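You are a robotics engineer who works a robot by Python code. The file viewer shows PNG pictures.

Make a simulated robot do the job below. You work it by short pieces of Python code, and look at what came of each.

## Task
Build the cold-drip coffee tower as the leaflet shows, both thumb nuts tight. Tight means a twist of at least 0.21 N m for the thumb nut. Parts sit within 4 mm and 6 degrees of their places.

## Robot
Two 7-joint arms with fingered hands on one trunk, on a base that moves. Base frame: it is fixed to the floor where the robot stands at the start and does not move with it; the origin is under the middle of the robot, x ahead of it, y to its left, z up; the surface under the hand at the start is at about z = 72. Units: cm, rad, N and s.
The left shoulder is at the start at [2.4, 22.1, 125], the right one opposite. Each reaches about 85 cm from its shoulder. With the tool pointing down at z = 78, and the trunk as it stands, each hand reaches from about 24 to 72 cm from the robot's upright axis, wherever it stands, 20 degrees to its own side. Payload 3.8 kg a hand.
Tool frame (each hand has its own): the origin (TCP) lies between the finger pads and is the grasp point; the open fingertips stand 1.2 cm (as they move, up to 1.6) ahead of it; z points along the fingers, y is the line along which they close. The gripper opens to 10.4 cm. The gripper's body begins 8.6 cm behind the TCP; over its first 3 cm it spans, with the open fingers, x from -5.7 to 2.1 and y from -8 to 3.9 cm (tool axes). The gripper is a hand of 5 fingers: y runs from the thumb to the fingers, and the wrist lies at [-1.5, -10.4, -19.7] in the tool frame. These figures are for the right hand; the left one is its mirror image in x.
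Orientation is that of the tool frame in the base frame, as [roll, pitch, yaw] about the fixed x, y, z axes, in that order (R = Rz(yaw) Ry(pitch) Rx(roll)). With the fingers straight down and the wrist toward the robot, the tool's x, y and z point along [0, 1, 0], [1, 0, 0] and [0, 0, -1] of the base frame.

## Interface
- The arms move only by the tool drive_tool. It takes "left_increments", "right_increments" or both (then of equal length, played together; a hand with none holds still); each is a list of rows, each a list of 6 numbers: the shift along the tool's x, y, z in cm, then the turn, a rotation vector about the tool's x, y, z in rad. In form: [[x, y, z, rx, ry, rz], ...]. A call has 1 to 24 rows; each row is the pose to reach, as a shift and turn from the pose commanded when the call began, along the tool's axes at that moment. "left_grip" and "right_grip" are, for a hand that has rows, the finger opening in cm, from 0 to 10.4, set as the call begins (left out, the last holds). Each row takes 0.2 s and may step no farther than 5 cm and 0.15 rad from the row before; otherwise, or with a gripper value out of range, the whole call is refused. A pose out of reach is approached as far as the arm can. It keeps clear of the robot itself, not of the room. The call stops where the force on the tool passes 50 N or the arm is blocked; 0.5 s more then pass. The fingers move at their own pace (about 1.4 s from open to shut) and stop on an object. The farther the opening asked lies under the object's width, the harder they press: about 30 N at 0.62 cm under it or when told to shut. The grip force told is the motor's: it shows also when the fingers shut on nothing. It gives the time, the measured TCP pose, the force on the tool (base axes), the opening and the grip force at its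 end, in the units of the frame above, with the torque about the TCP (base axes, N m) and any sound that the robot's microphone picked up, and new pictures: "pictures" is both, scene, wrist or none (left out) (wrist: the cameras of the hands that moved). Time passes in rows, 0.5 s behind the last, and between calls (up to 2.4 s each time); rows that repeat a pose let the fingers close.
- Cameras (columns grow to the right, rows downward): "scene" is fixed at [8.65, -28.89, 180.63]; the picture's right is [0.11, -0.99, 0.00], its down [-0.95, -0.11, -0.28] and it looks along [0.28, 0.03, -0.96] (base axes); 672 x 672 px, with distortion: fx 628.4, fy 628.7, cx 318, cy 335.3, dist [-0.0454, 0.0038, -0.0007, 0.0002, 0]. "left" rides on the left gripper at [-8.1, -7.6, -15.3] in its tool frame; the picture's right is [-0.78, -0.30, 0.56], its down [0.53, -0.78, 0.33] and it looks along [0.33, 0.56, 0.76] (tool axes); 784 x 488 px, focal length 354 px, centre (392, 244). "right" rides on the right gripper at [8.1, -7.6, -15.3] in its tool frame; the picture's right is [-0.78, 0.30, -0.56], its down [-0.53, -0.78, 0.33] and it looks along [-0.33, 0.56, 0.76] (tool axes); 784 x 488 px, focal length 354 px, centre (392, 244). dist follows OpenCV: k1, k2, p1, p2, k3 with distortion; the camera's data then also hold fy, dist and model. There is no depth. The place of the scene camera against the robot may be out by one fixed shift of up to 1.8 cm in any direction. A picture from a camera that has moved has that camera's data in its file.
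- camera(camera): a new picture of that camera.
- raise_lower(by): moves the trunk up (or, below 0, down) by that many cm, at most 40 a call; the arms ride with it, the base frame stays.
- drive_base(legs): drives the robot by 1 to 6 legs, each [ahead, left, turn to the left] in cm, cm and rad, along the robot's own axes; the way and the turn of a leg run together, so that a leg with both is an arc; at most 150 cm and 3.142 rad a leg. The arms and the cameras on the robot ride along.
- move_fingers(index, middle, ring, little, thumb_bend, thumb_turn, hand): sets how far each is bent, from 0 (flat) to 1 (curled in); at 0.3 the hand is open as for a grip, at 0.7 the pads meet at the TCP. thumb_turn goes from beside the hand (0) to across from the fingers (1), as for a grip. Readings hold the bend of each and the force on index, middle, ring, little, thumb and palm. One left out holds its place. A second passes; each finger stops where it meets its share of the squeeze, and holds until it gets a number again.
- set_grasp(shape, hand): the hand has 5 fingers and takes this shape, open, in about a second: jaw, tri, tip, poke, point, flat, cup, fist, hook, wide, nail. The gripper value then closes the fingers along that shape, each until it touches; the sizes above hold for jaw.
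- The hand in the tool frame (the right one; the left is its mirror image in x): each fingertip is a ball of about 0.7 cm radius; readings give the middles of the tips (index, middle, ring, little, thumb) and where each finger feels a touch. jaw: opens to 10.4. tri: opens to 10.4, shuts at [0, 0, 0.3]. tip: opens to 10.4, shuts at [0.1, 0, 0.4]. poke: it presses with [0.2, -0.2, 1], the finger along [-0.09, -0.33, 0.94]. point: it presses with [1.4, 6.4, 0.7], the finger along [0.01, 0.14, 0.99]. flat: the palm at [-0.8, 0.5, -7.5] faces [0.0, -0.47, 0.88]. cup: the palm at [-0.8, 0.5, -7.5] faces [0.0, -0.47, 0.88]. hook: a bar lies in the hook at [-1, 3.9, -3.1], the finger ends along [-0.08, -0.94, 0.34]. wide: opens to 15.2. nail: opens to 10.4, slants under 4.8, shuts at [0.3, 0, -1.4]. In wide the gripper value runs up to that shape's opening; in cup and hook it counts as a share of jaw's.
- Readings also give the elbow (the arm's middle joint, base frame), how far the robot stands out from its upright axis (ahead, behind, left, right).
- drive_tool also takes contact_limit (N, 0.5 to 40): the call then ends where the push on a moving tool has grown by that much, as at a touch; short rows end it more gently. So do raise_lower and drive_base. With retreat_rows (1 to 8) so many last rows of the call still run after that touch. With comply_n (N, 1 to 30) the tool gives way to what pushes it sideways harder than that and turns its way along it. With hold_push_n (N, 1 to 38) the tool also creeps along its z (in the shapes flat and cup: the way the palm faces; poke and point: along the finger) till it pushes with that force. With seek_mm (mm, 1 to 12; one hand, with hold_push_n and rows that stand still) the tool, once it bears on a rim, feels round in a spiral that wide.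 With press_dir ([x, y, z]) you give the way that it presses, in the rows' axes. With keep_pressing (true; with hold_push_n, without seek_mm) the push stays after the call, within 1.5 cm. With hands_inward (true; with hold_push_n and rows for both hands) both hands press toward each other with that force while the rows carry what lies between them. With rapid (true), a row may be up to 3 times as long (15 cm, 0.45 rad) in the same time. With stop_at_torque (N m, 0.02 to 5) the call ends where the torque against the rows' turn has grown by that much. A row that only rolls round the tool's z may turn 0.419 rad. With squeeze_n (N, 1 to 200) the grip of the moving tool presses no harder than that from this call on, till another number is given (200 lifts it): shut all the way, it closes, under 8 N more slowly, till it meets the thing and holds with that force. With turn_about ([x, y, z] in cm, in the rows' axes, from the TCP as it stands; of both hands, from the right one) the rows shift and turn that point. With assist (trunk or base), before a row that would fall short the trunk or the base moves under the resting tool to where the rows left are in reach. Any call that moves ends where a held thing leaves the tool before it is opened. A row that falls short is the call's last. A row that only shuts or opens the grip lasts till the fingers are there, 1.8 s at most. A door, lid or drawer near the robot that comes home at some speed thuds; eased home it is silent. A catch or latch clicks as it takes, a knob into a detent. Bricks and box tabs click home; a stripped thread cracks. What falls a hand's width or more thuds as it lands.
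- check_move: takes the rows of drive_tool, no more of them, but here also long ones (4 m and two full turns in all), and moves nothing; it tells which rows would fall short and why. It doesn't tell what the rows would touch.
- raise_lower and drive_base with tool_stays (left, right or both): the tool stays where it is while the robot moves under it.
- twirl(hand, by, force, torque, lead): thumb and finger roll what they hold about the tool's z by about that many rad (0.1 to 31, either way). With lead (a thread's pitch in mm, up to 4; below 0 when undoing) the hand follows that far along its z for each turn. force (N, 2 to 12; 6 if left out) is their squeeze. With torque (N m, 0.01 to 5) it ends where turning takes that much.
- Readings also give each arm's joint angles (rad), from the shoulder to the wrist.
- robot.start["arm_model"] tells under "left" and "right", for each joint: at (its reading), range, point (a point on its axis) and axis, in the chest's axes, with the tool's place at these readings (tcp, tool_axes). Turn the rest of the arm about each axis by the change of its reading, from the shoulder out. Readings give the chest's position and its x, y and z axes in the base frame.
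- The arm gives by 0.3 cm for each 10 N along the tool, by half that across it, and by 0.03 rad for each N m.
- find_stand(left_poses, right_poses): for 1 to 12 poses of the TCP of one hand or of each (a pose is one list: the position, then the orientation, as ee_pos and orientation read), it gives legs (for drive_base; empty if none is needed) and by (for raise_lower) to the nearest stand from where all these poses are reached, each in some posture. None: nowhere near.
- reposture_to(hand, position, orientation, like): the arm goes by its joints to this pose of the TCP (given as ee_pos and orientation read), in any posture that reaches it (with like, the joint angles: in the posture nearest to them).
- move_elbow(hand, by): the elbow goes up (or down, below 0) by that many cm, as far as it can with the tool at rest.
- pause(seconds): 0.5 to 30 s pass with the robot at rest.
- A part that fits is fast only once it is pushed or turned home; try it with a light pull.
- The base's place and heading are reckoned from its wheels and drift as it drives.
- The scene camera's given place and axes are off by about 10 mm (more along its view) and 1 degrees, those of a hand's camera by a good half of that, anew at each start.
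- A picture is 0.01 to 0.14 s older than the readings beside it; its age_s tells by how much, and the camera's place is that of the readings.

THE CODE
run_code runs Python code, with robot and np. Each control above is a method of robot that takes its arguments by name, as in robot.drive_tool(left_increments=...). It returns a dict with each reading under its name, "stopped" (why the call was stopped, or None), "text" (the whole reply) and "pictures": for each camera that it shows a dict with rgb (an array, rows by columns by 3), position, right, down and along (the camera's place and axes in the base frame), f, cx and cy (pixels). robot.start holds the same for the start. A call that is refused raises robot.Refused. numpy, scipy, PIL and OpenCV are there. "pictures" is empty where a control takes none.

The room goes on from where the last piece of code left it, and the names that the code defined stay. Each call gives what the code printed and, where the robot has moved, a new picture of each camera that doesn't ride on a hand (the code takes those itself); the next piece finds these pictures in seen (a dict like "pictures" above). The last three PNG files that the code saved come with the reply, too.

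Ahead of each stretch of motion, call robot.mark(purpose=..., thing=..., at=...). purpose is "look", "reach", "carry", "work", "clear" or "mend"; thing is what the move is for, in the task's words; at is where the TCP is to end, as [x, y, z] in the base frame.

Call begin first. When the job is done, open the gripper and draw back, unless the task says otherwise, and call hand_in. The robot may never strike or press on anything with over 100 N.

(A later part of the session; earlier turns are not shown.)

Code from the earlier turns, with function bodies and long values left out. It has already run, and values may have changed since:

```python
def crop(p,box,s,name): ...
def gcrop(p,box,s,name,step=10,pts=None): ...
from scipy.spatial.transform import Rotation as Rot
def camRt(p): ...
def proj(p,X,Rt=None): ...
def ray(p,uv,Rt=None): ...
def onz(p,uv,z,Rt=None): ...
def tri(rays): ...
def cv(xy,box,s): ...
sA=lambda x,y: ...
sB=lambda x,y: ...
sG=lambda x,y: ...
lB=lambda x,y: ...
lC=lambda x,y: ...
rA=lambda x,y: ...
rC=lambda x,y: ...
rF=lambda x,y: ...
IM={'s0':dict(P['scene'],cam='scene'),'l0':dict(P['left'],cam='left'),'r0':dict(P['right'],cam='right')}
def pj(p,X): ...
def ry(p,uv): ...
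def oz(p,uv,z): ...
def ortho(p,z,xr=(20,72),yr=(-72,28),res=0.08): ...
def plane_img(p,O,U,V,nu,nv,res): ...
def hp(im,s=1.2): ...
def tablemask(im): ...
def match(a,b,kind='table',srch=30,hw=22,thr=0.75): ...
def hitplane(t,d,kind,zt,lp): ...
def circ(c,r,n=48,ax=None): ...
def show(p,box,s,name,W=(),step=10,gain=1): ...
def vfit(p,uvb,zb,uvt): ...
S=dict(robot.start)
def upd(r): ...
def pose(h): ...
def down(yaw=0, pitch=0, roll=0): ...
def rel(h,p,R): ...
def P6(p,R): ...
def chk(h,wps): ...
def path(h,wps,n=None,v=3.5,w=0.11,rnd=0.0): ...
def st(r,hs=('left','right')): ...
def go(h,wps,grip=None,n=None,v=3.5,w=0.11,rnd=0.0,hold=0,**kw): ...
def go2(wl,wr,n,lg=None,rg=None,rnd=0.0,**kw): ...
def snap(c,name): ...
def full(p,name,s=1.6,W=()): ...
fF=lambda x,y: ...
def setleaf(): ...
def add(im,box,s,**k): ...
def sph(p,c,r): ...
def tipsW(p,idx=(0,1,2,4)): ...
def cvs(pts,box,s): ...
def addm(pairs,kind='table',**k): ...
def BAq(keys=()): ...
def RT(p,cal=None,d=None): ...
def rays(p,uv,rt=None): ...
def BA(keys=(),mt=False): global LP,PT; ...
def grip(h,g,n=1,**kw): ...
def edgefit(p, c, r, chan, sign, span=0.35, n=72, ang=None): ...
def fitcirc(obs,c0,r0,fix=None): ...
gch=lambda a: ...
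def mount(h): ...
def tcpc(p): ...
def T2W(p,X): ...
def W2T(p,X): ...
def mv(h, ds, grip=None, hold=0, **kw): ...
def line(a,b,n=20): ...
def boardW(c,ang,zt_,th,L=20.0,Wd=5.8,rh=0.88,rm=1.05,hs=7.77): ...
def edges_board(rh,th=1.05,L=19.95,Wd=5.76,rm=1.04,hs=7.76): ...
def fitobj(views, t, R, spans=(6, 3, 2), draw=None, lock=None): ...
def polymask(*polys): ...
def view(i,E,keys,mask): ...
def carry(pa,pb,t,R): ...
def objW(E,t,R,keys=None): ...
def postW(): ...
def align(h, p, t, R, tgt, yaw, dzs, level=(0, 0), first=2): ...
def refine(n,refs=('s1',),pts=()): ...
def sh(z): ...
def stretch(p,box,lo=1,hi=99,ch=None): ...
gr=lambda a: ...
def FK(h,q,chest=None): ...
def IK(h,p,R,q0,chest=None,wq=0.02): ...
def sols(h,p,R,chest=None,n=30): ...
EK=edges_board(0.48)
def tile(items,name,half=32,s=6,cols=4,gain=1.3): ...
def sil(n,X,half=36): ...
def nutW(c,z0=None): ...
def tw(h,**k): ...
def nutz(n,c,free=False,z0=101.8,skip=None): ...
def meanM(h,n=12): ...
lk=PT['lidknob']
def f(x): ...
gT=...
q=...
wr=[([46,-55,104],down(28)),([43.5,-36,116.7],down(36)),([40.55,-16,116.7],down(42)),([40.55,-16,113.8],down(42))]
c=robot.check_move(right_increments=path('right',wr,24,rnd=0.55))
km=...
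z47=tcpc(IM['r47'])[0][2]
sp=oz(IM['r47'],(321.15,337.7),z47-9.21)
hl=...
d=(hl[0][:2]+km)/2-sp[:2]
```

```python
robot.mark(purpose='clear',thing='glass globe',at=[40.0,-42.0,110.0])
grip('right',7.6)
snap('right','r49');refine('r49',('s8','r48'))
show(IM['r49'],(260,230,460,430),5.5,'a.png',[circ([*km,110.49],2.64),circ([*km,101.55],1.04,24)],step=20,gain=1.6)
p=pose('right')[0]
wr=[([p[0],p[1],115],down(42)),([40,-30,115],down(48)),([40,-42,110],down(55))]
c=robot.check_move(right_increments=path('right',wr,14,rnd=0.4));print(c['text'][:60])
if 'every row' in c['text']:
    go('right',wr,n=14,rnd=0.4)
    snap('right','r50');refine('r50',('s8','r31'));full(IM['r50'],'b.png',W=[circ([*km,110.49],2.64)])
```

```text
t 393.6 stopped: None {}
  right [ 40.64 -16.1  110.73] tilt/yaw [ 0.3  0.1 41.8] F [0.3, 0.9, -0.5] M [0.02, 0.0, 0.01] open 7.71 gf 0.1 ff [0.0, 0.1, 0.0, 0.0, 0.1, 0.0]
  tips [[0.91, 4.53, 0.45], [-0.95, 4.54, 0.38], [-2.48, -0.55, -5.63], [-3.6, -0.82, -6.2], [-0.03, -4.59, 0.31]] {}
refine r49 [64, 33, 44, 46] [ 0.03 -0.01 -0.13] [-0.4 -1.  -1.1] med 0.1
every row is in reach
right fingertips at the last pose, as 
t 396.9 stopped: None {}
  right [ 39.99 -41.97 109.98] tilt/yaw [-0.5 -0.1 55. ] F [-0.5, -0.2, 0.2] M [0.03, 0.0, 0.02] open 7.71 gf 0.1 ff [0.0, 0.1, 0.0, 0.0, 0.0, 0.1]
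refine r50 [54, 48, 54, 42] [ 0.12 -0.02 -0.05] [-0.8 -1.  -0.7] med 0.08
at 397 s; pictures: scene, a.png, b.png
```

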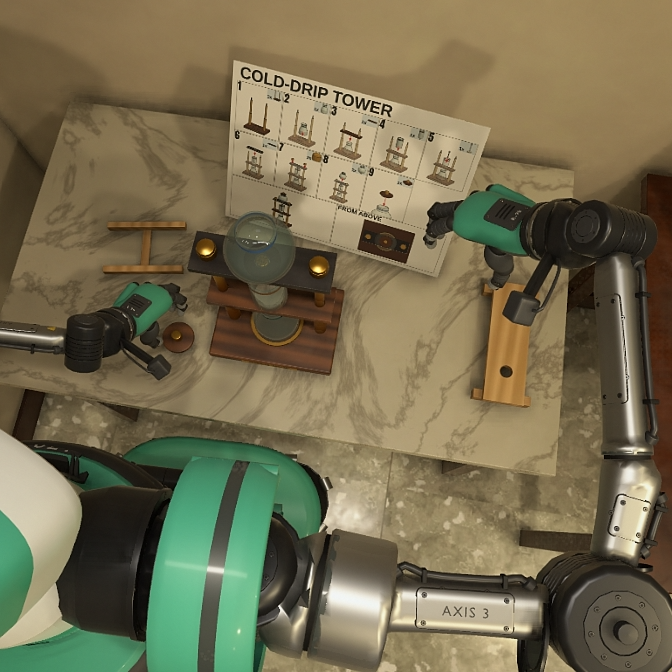

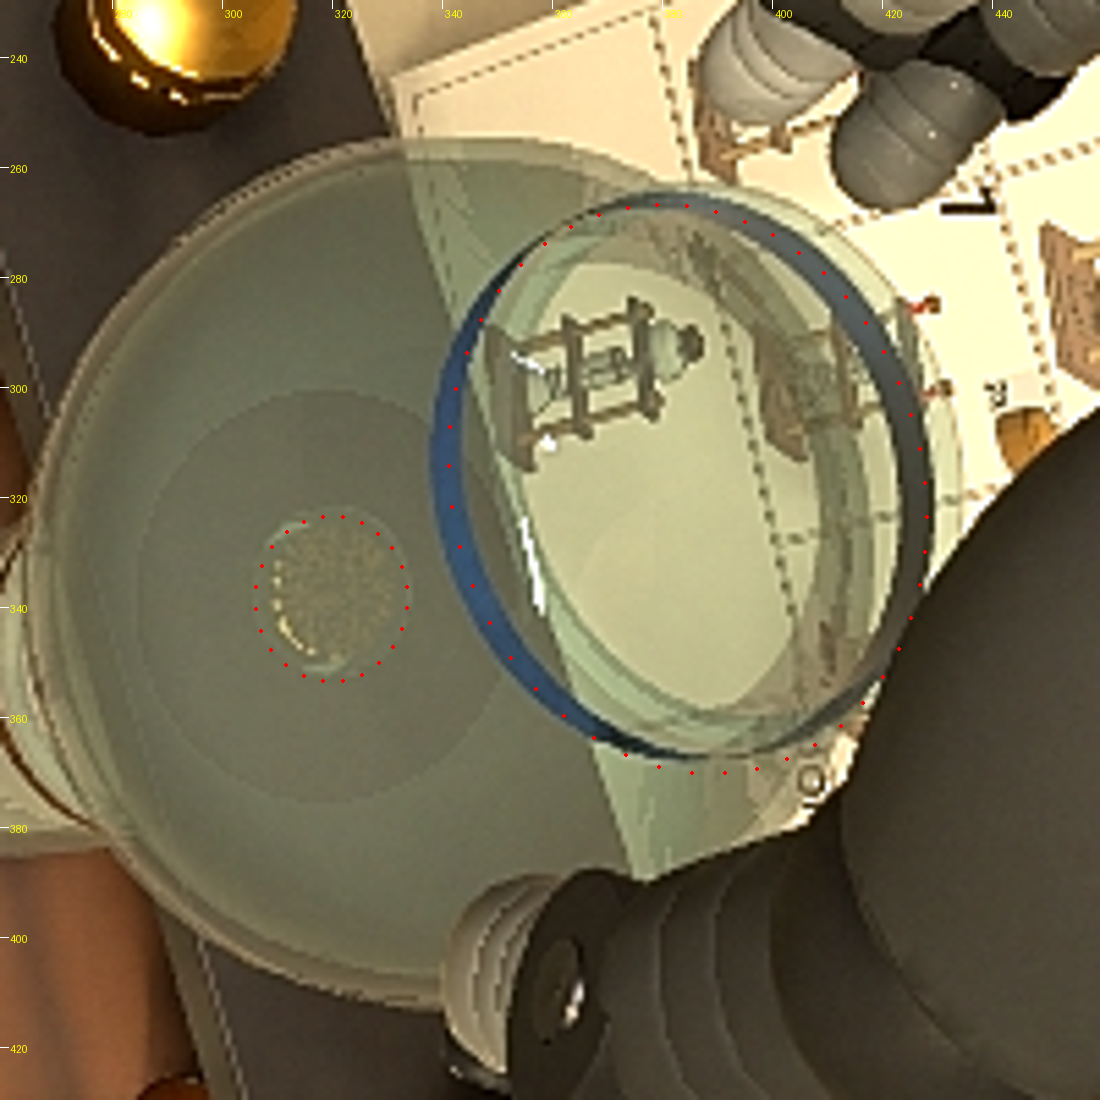

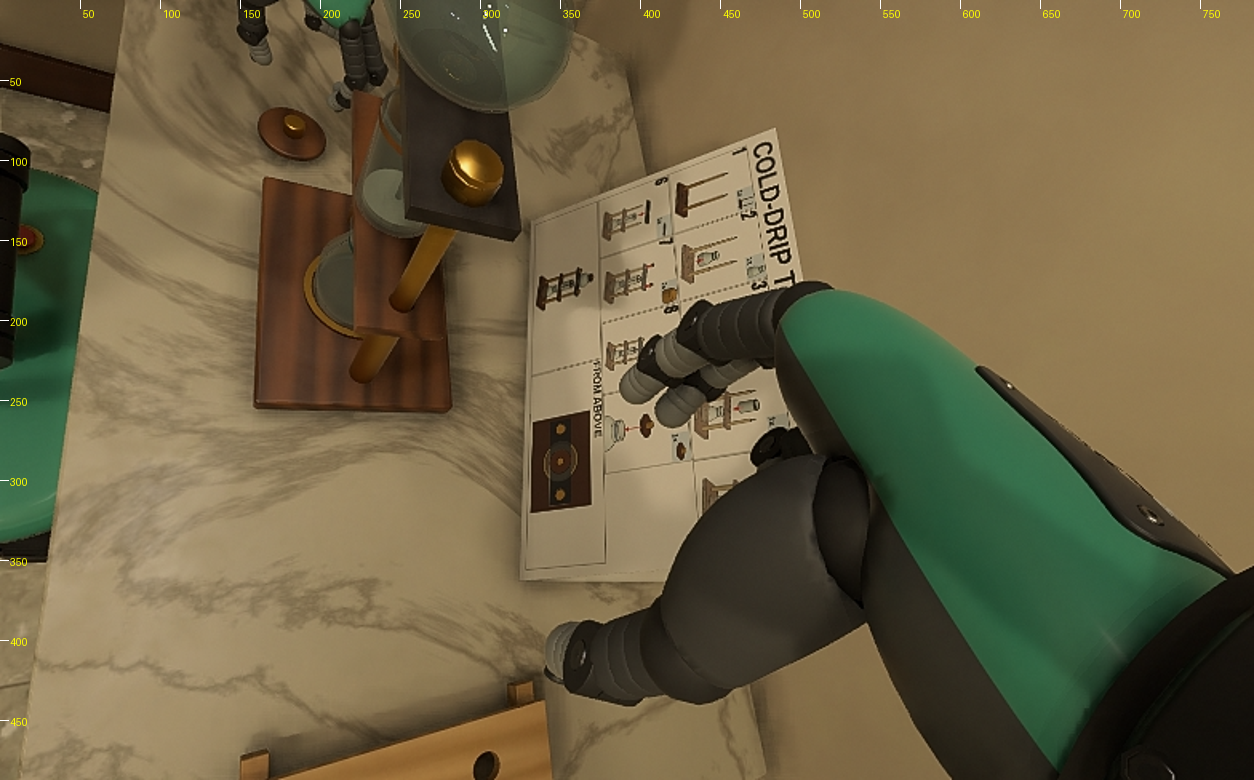

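```python
robot.mark(purpose='reach',thing='lid',at=[float(lk[0]),float(lk[1]),74.55])
snap('left','l29');refine('l29',('s1','l17','l28'))
ob=[(n,edgefit(IM[n],[*lk[:2],73.05],2.8,lambda a:a[...,1],1,span=0.3)) for n in ['l29','l17','l12','r31','s8']]
ld=fitcirc(ob,[*lk[:2],73.05],2.8);print(ld,fitcirc(ob[:1],[*lk[:2],73.05],2.8,{2:ld[0][2]}))
p=(tcpc(IM['l29'])[0]*2+pose('left')[0])/3;d=np.r_[(lk[:2]+ld[0][:2])/2,74.55]-p;print(p,d)
r=mv('left',[np.r_[d[:2]*min(1,f*2),d[2]*f] for f in [0.1,0.3,0.55,0.75,0.88,0.96,1]],grip=3.4,contact_limit=4)
if not r['stopped']:
    r=grip('left',0,n=3,squeeze_n=8)
    snap('left','l30');refine('l30',('l29','l17'));print(tcpc(IM['l30'])[0])
    lidW=[circ([*ld[0][:2],74.65],0.85,16),circ(ld[0][:3],ld[0][3])]
    show(IM['l30'],(330,220,500,380),6.5,'a.png',lidW,step=20,gain=1.3)
```

```text
refine l29 [16, 4, 12, 27, 8] [ 0.01 -0.04  0.02] [-1.2 -0.5 -1.4] med 0.15
(array([35.886,  1.562, 72.971,  2.933]), 0.24729321183226474) (array([35.87 ,  1.59 , 72.971,  2.948]), 0.3230558333461298)
[35.887  1.696 80.643] [-0.002 -0.129 -6.093]
t 399.8 stopped: None {}
  left [35.84  1.54 74.57] tilt/yaw [ -0.1   0.  -20. ] F [-0.7, 0.4, 0.9] M [0.01, 0.01, 0.01] open 3.33 gf 0.1 ff [0.6, 0.6, 0.0, 0.0, 0.0, 0.1]
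   [] 
t 401.6 stopped: None {}
  left [35.79  1.59 74.58] tilt/yaw [ -0.1   0.1 -20. ] F [0.1, -0.6, 0.5] M [0.0, -0.04, 0.0] open 0.92 gf 6.8 ff [4.8, 2.3, 0.0, 0.0, 6.4, 0.0]
  tips [[-0.89, 0.81, 0.42], [0.89, 0.93, 0.4], [2.38, -0.72, -5.75], [3.6, -0.8, -6.5], [0.04, -1.63, 0.37]] {'left_touch': [[-0.64, 0.55, 0.65], [0.59, 0.51, 0.43], None, None, [-0.03, -1.15, 0.37]]}
refine l30 [12, 19] [ 0.04 -0.    0.07] [-1.1 -0.1 -0.7] med 0.19
[35.845  1.511 74.653]
at 402 s; pictures: scene, a.png
```

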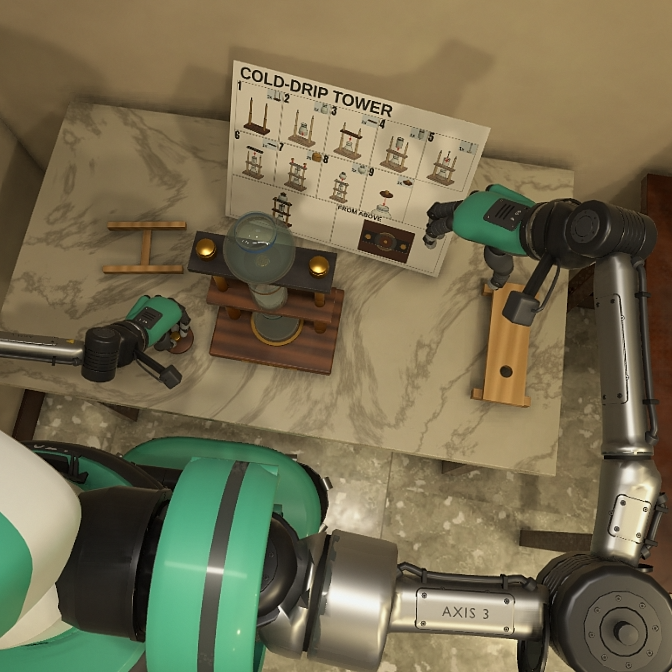

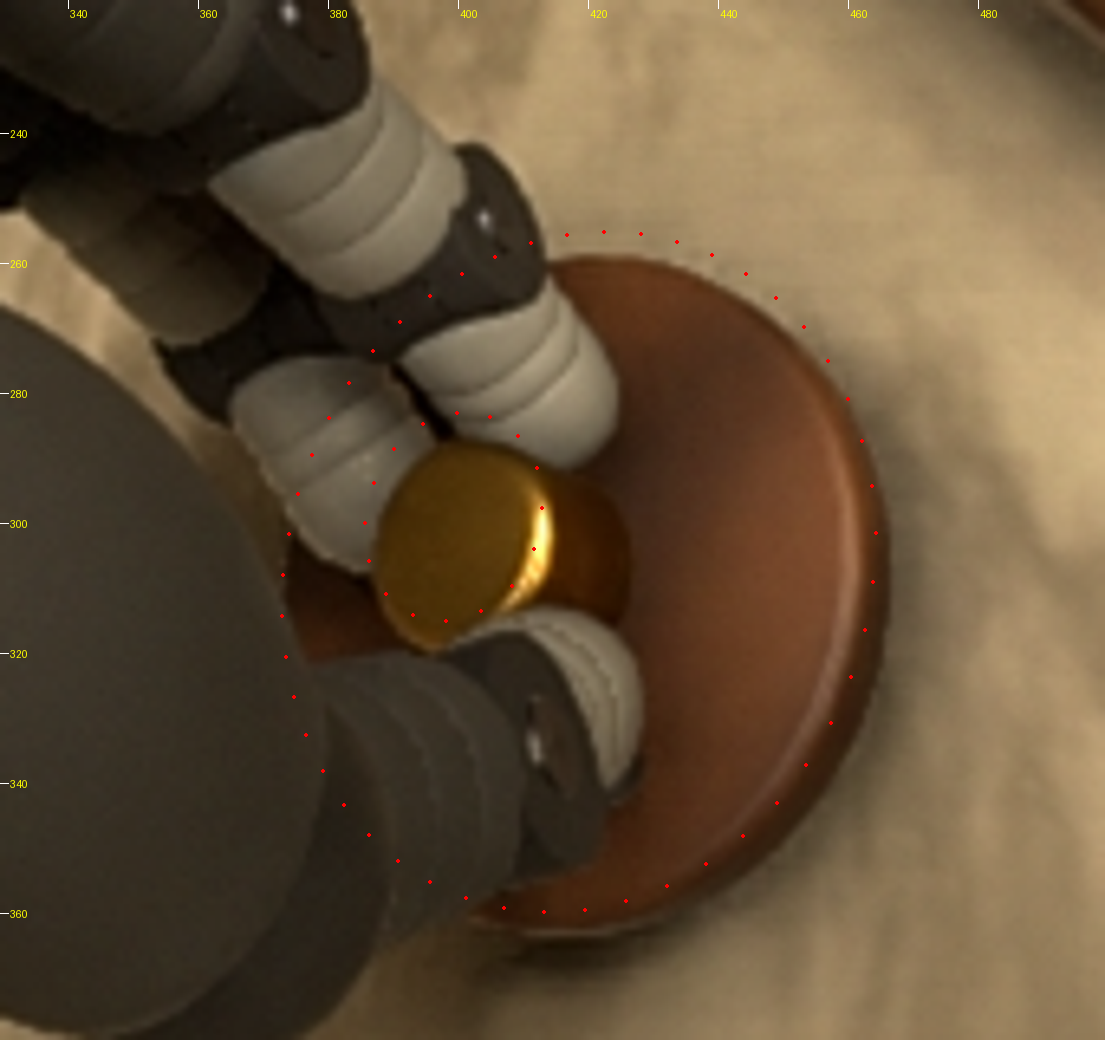

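```python
robot.mark(purpose='carry',thing='lid',at=[40.8,-16.0,113.0])
wl=[([35.8,1.7,82],down(-20)),([37,1.0,116.6],down(-20)),([40.8,-16,116.6],down(-20)),([40.8,-16,115.0],down(-20))]
c=robot.check_move(left_increments=path('left',wl,24,rnd=0.55));print(c['text'][:60])
if 'every row' in c['text']:
    go('left',wl,n=24,rnd=0.55)
    snap('left','l31');refine('l31',('s8','l21'));print(tcpc(IM['l31'])[0],S['left_joint angles'])
    lT=[W2T(IM['l30'],w) for w in lidW]
    show(IM['l31'],(330,220,530,410),5.5,'a.png',[T2W(IM['l31'],w) for w in lT]+[circ([40.58,-15.9,110.49],2.64),sph(IM['l31'],[40.55,-15.93,105.69],4.7)],step=20,gain=1.3)
    snap('scene','s11');show(IM['s11'],(190,170,340,310),7,'b.png',[circ([40.58,-15.9,110.49],2.64)],step=20,gain=1.3)
```

```text
every row is in reach
left fingertips at the last pose, as n
t 406.8 stopped: None {}
  left [ 40.82 -15.92 114.94] tilt/yaw [ -0.1   0.1 -20. ] F [-0.8, 0.6, 0.3] M [-0.01, 0.03, 0.0] open 0.71 gf 8.0 ff [5.6, 2.1, 0.1, 0.0, 7.4, 0.0]
refine l31 [72, 41, 25, 56] [-0.03 -0.    0.05] [ 0.4  1.2 -0.2] med 0.08
[ 40.812 -16.003 114.946] [1.677, 0.066, -1.353, 1.716, 1.042, -1.59, 1.243]
at 407 s; pictures: scene, a.png, b.png
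```

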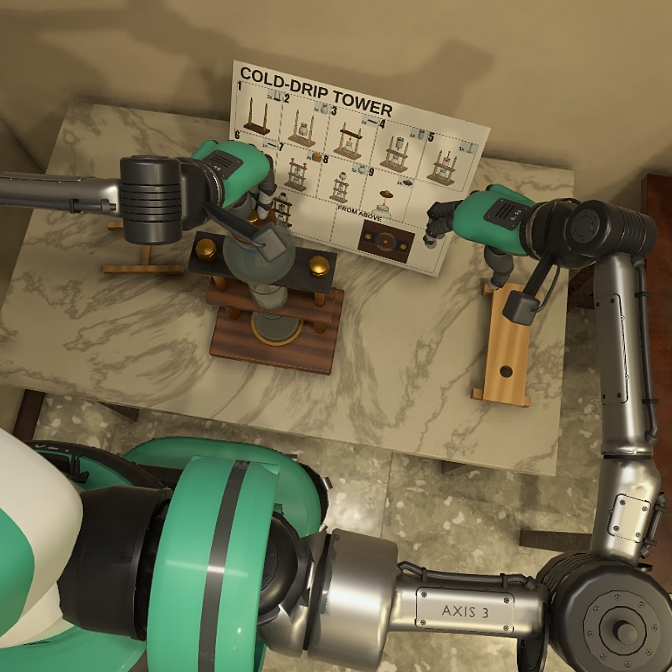

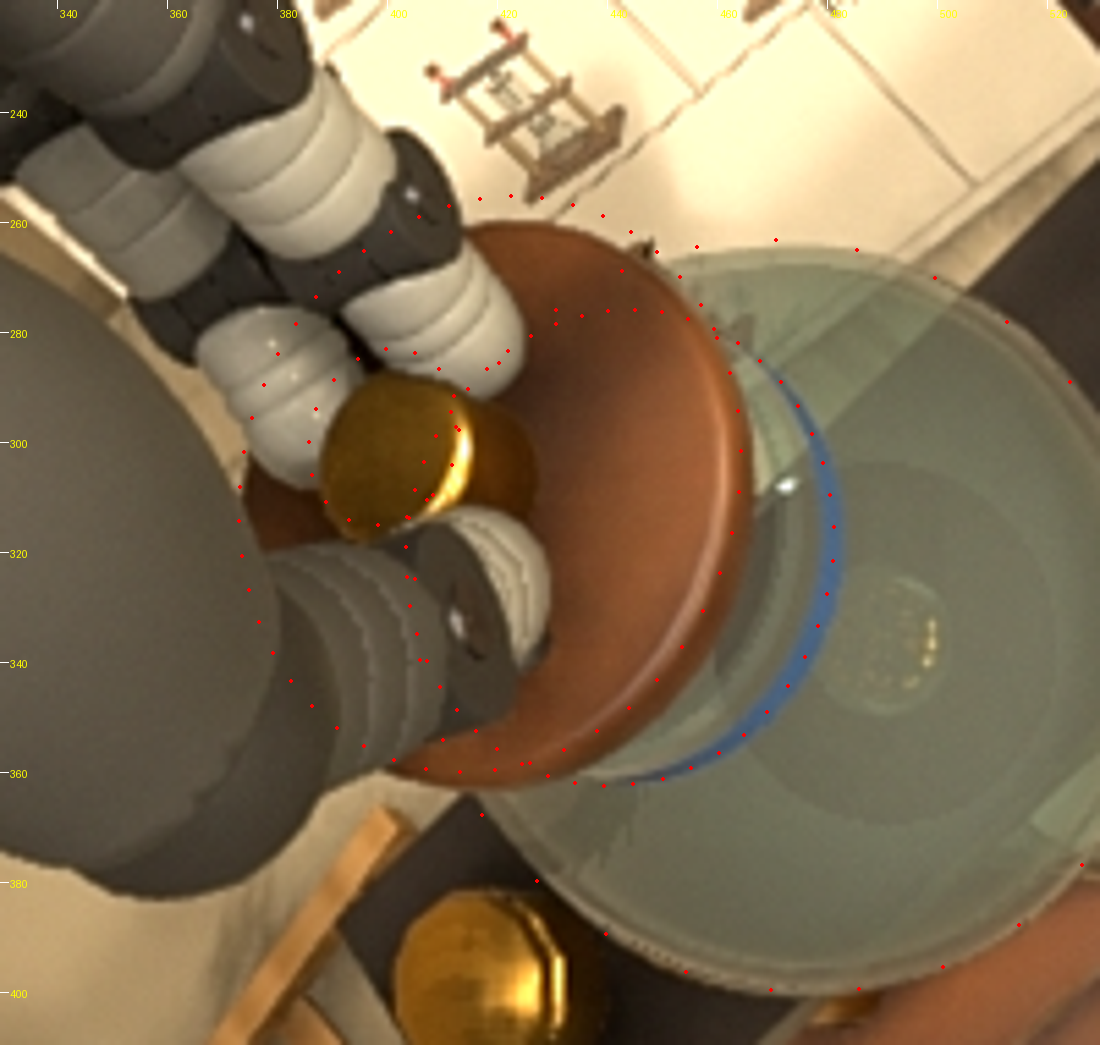

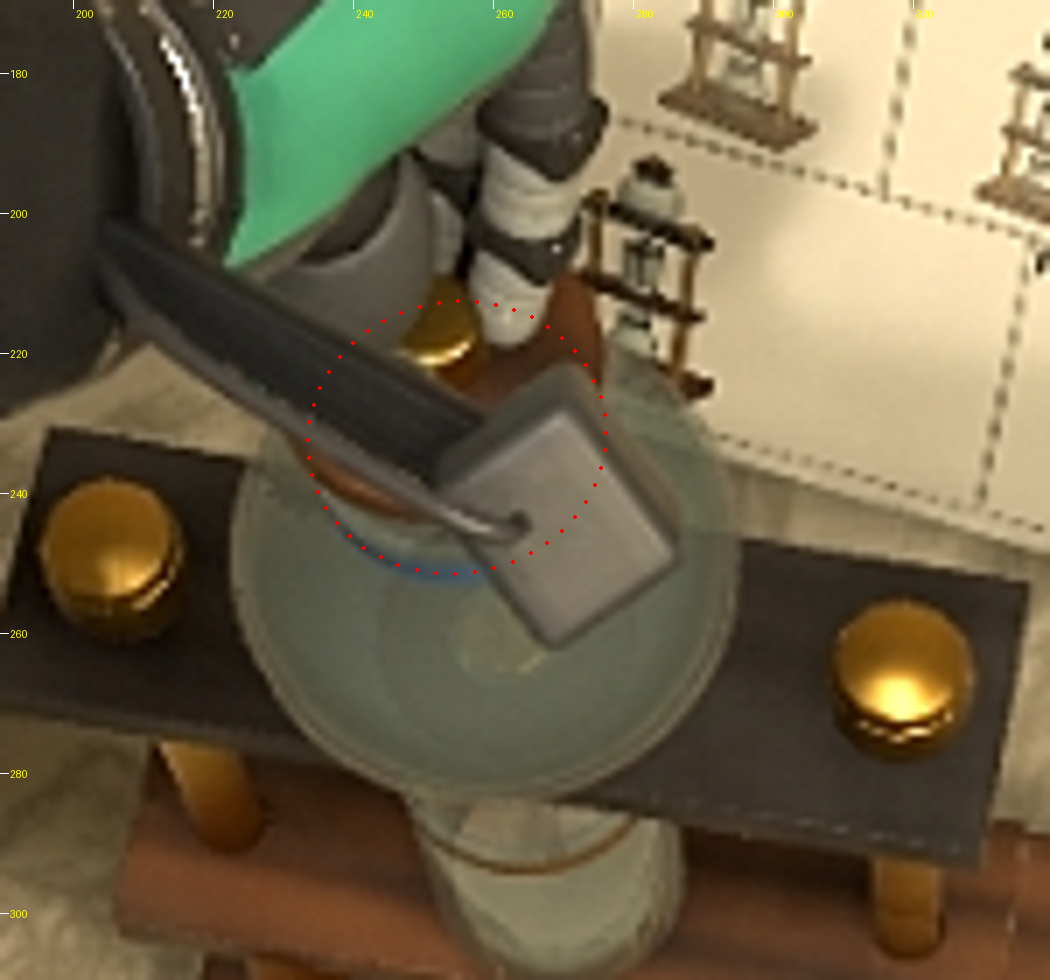

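```python
lc=T2W(IM['l31'],lT[1].mean(0));lc2=oz(IM['l31'],pj(IM['l31'],lc)[0]+[1.6,4.0],lc[2])
gb2=fitcirc([('l31',cvs([(832,525),(815,440),(770,372),(815,630),(760,715),(690,765),(640,778)],(330,220),5.5))],[40.58,-15.9,110.49],2.64,{2:110.49,3:2.64});print(lc,lc2,gb2)
d=(gb2[0][:2]+[40.58,-15.9])/2-lc2[:2];print(d)
r=mv('left',[[*d,-z] for z in [0.3,0.6,0.85,1.1,1.35,1.6,1.8,2.0,2.2,2.4,2.6]],contact_limit=2.5)
snap('left','l32');refine('l32',('s8','l31'));print(tcpc(IM['l32'])[0])
show(IM['l32'],(330,220,530,410),5.5,'a.png',[circ([40.58,-15.9,110.49],2.64),circ([40.58,-15.9,111.33],2.93),circ([40.58,-15.9,113.0],0.85,16)],step=20,gain=1.3)
```

```text
[ 40.852 -15.954 113.262] [ 40.609 -15.869 113.262] (array([ 40.615, -15.91 , 110.49 ,   2.64 ]), 0.06267851702915454)
[-0.012 -0.036]
t 409.3 stopped: stopped in row 10 (left hand): the force on the tool changed by as much as was asked; the commanded pose now lies on the row's line, as far along as the tool got {}
  left [ 40.94 -16.14 113.2 ] tilt/yaw [ -0.1   0.  -20. ] F [-0.2, -0.4, 0.6] M [0.0, -0.04, 0.01] open 0.98 gf 8.1 ff [5.7, 3.0, 0.0, 0.0, 7.7, 0.0]
   ["stopped in row 10 (left hand): the force on the tool changed by as much as was asked; the commanded pose now lies on the row's line, as far along as the tool got"] 
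refine l32 [66, 41, 49, 44] [ 0.06 -0.02 -0.08] [ 0.4  1.  -0.2] med 0.09
[ 40.833 -16.087 113.076]
at 409 s; pictures: scene, a.png
```

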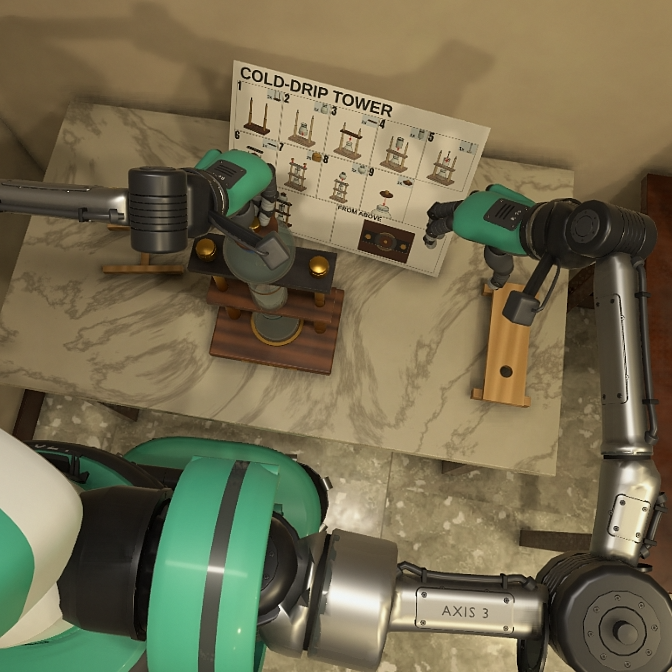

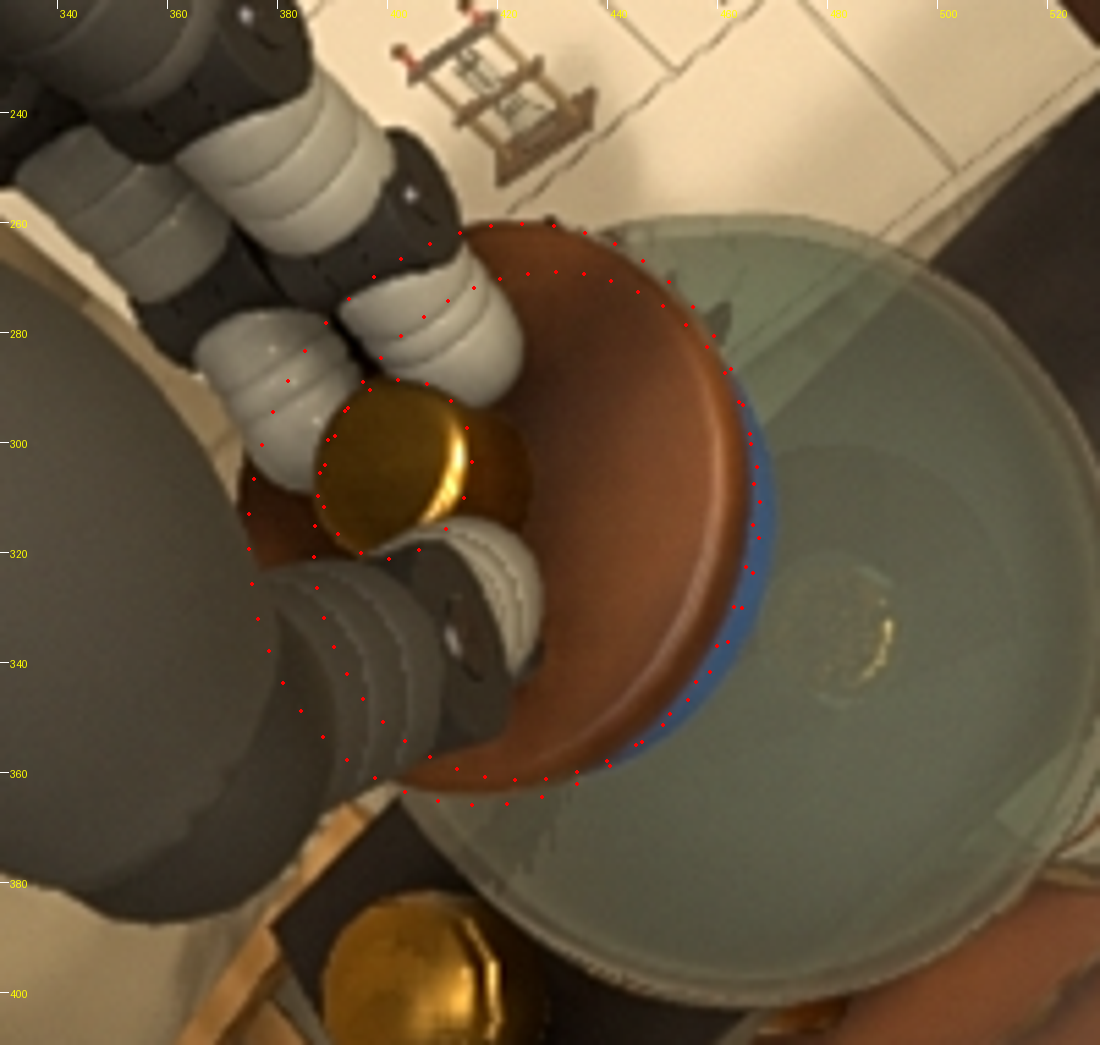

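```python
print(pose('left'))
print(S['text'] if isinstance(S,dict) and 'text' in S else S)
```

```text
(array([ 40.94, -16.14, 113.2 ]), Rotation.from_matrix(array([[ 0.342,  0.94 , -0.001],
                            [ 0.94 , -0.342, -0.002],
                            [-0.002, -0.001, -1.   ]])))
taken
at 409 s; pictures: none, as the robot has not moved
```

```python
print({k:v for k,v in S.items() if k.startswith('left') })
chk('left',[((40.94,-16.14,117.5),down(-20)),((39,0,118),down(-25)),((38,12,114),down(-30))])
snap('left','l33'); full(IM['l33'],'a.png')
```

```text
{'left_ee_pos': [40.94, -16.14, 113.2], 'left_orientation': [-3.141, 0.002, 1.222], 'left_wrist_force': [-0.2, -0.4, 0.6], 'left_moment': [0.0, -0.04, 0.01], 'left_opening': 0.98, 'left_gripper_force': 8.1, 'left_shape': 'tri', 'left_bend': [0.7, 0.69, 1.0, 1.0, 0.62, 1.0], 'left_finger forces': [5.7, 3.0, 0.0, 0.0, 7.7, 0.0], 'left_fingertips': [[-0.75, 0.72, 0.31], [0.81, 0.85, 0.43], [2.52, -0.41, -6.61], [3.68, -0.57, -7.0], [-0.05, -1.7, 0.27]], 'left_joint angles': [1.648, 0.07, -1.381, 1.728, 1.009, -1.571, 1.258], 'left_elbow': [31.54, 21.31, 126.77], "left joints allow a turn about the tool's z of": [2.443, -1.396], 'left_mean force': [0.46, 0.09, 1.34], 'left_touch': [[-0.59, 0.4, 0.37], [0.79, 0.39, 0.48], None, None, [-0.02, -1.13, 0.26]]}
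every row is in reach
left fingertips at the last pose, as now bent (base frame): [[38.1, 11.0, 113.6], [39.0, 12.4, 113.6], [38.8, 14.4, 120.6], [39.2, 15.6, 121.0], [36.4, 12.9, 113.7]]
at 409 s; pictures: scene, a.png
```

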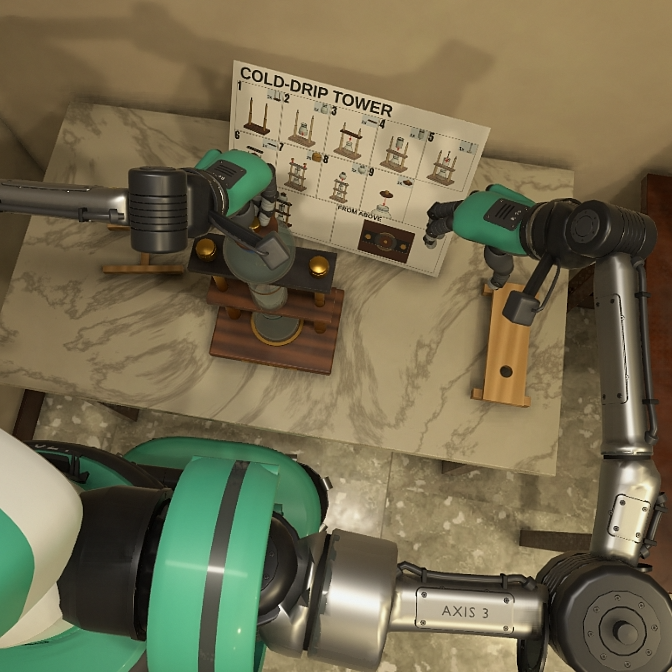

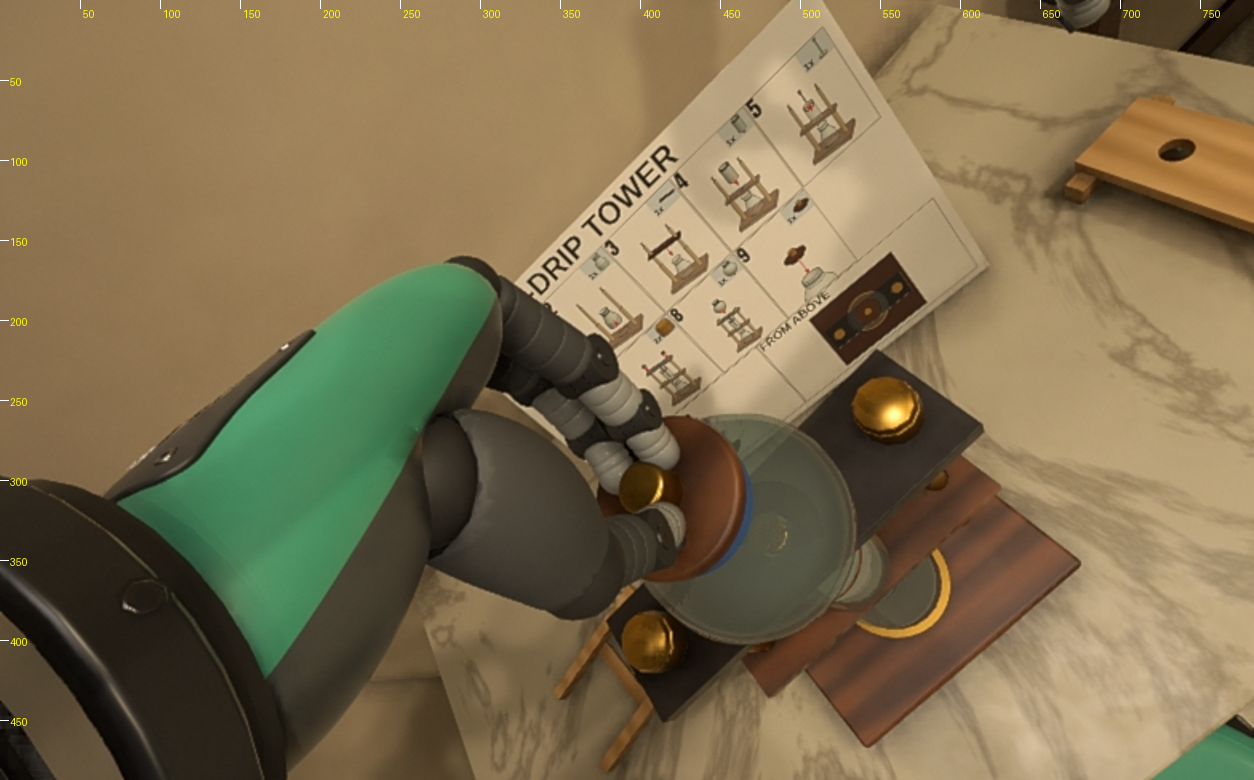

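```python
robot.mark(purpose='clear',thing='lid',at=[38,12,114])
grip('left',2.3)
print(S['left_wrist_force'],S['left_finger forces'],S['left_opening'])
if max(S['left_finger forces'])<1.0:
    mv('left',[[0,0,0.4],[0,0,1.1],[0,0,2.2],[0,0,3.5],[0,0,4.5]])
snap('left','l34'); full(IM['l34'],'a.png')
```

```text
t 410.8 stopped: None {}
  left [ 40.93 -16.15 113.19] tilt/yaw [ -0.1   0.1 -20. ] F [-0.7, -0.7, -0.4] M [0.01, 0.01, 0.01] open 2.56 gf 7.4 ff [0.0, 0.0, 0.0, 0.0, 0.4, 0.1]
  tips [[-0.82, 1.77, 0.41], [0.91, 1.73, 0.39], [2.45, -0.66, -5.55], [3.56, -0.78, -6.17], [0.05, -2.08, 0.33]] {'left_touch': [None, None, None, None, [-0.41, -2.43, 1.16]]}
[-0.7, -0.7, -0.4] [0.0, 0.0, 0.0, 0.0, 0.4, 0.1] 2.56
t 412.2 stopped: None {}
  left [ 40.72 -16.06 117.61] tilt/yaw [  0.    0.1 -19.8] F [0.0, -0.4, -0.4] M [-0.03, 0.02, -0.01] open 2.24 gf 0.0 ff [0.0, 0.0, 0.0, 0.0, 0.0, 0.1]
   []
at 412 s; pictures: scene, a.png
```

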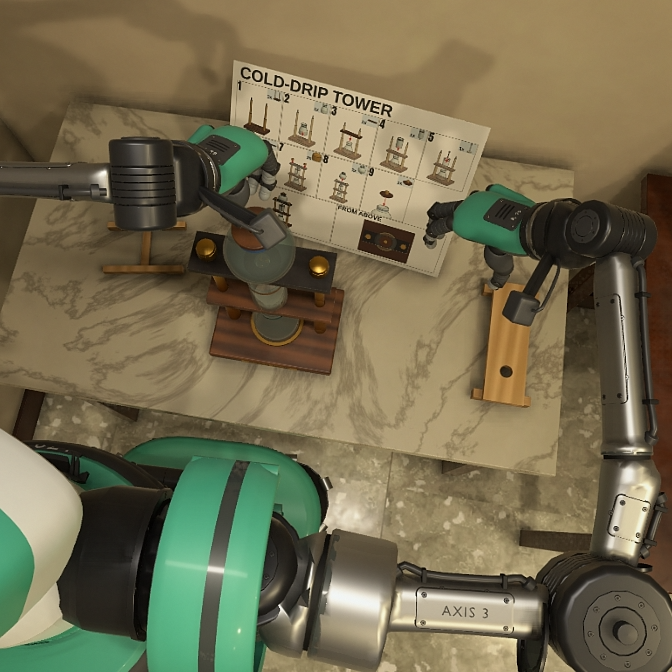

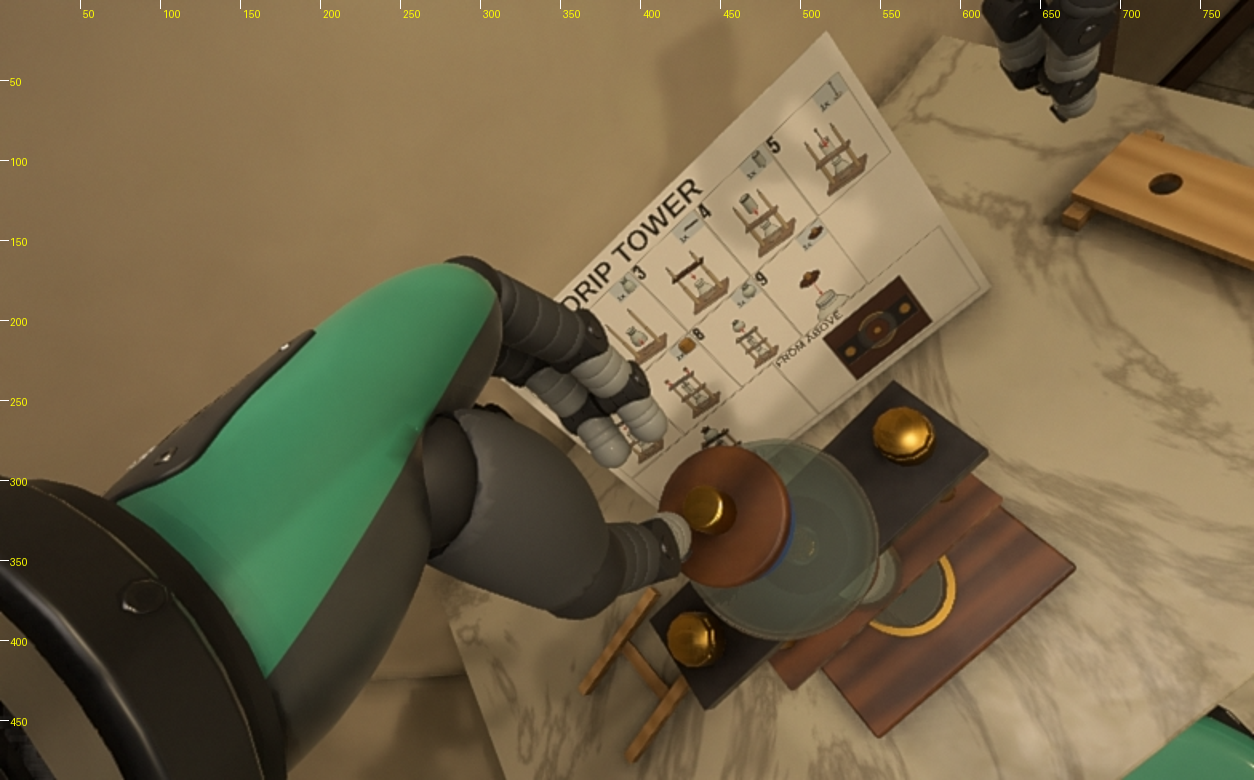

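```python
try:
    refine('l34',('s8','l31'))
except Exception as e: print('refine',e)
show(IM['l34'],(390,250,580,420),6,'a.png',[circ([40.58,-15.9,111.33],2.93),circ([40.58,-15.9,113.0],0.85)],step=20,gain=1.4)
show(IM['l34'],(390,250,580,420),6,'b.png',[],step=20,gain=1.6)
```

```text
refine l34 [70, 44, 44, 43] [-0.01  0.08 -0.08] [-1.6  0.6  0.2] med 0.08
at 412 s; pictures: a.png, b.png
```

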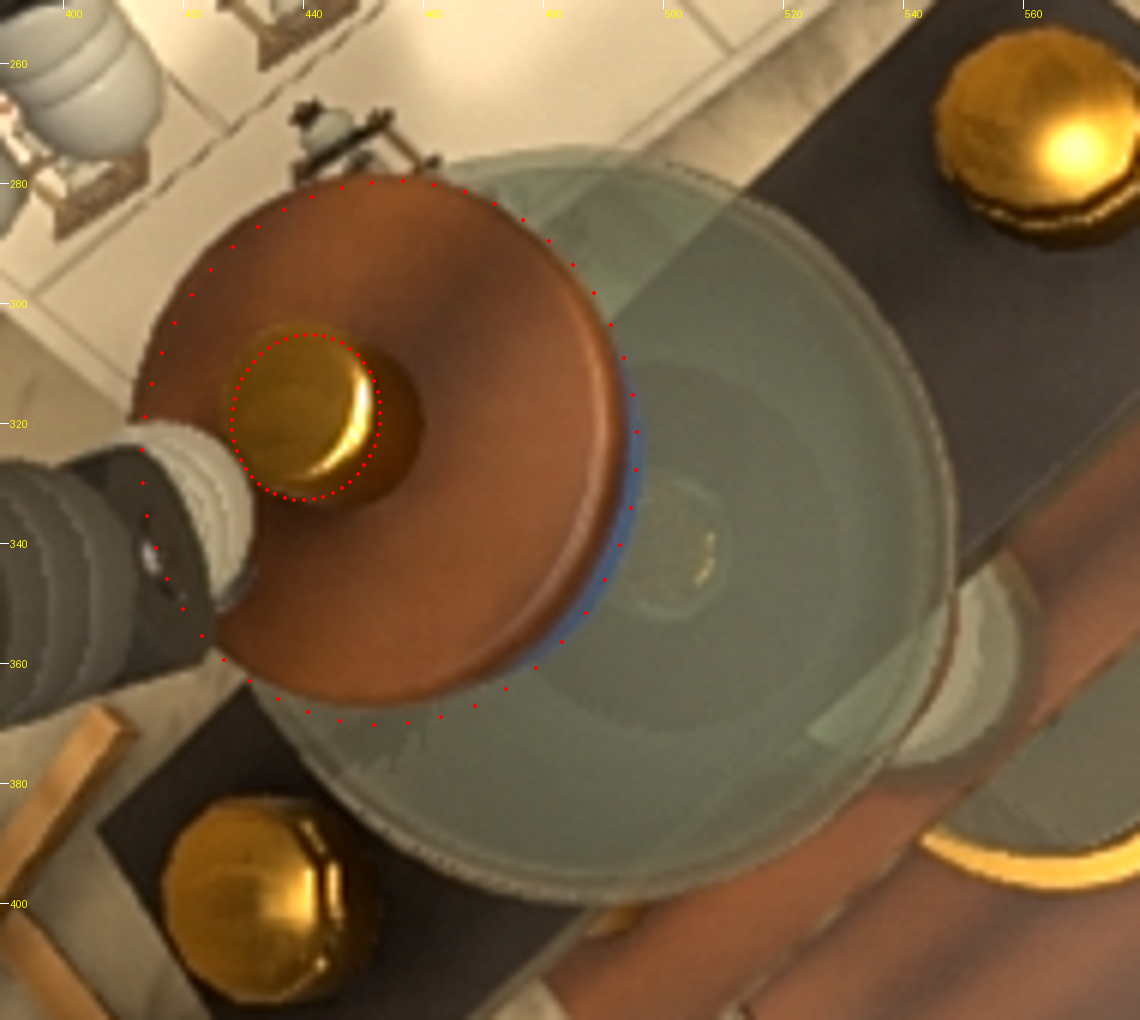

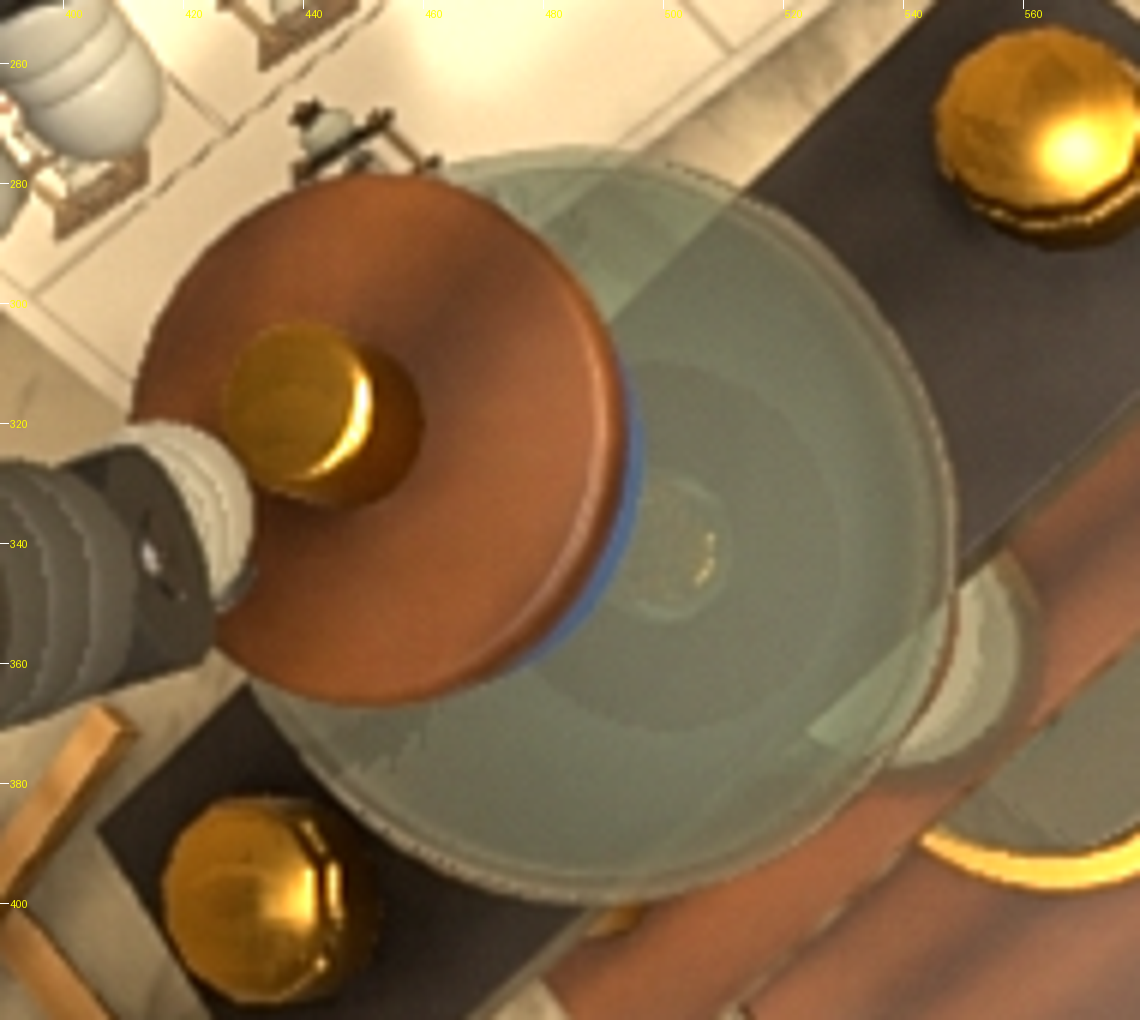

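```python
robot.mark(purpose='clear',thing='lid',at=[38,12,114])
go('left',[((39.5,-3,118.2),down(-24)),((38,12,114),down(-30))],grip=7.7,rnd=0.8)
snap('left','l35'); snap('right','r51'); snap('scene','s12')
show(IM['s12'],(170,170,370,390),5,'a.png',[],step=20,gain=1.4)
full(IM['l35'],'b.png'); full(IM['r51'],'c.png')
```

```text
t 414.8 stopped: None {}
  left [ 38.22  11.98 113.95] tilt/yaw [  0.3  -0.3 -30.1] F [0.3, 0.3, 0.4] M [-0.04, -0.03, 0.02] open 7.65 gf 0.0 ff [0.1, 0.1, 0.0, 0.0, 0.0, 0.0]
at 415 s; pictures: scene, a.png, b.png, c.png
```

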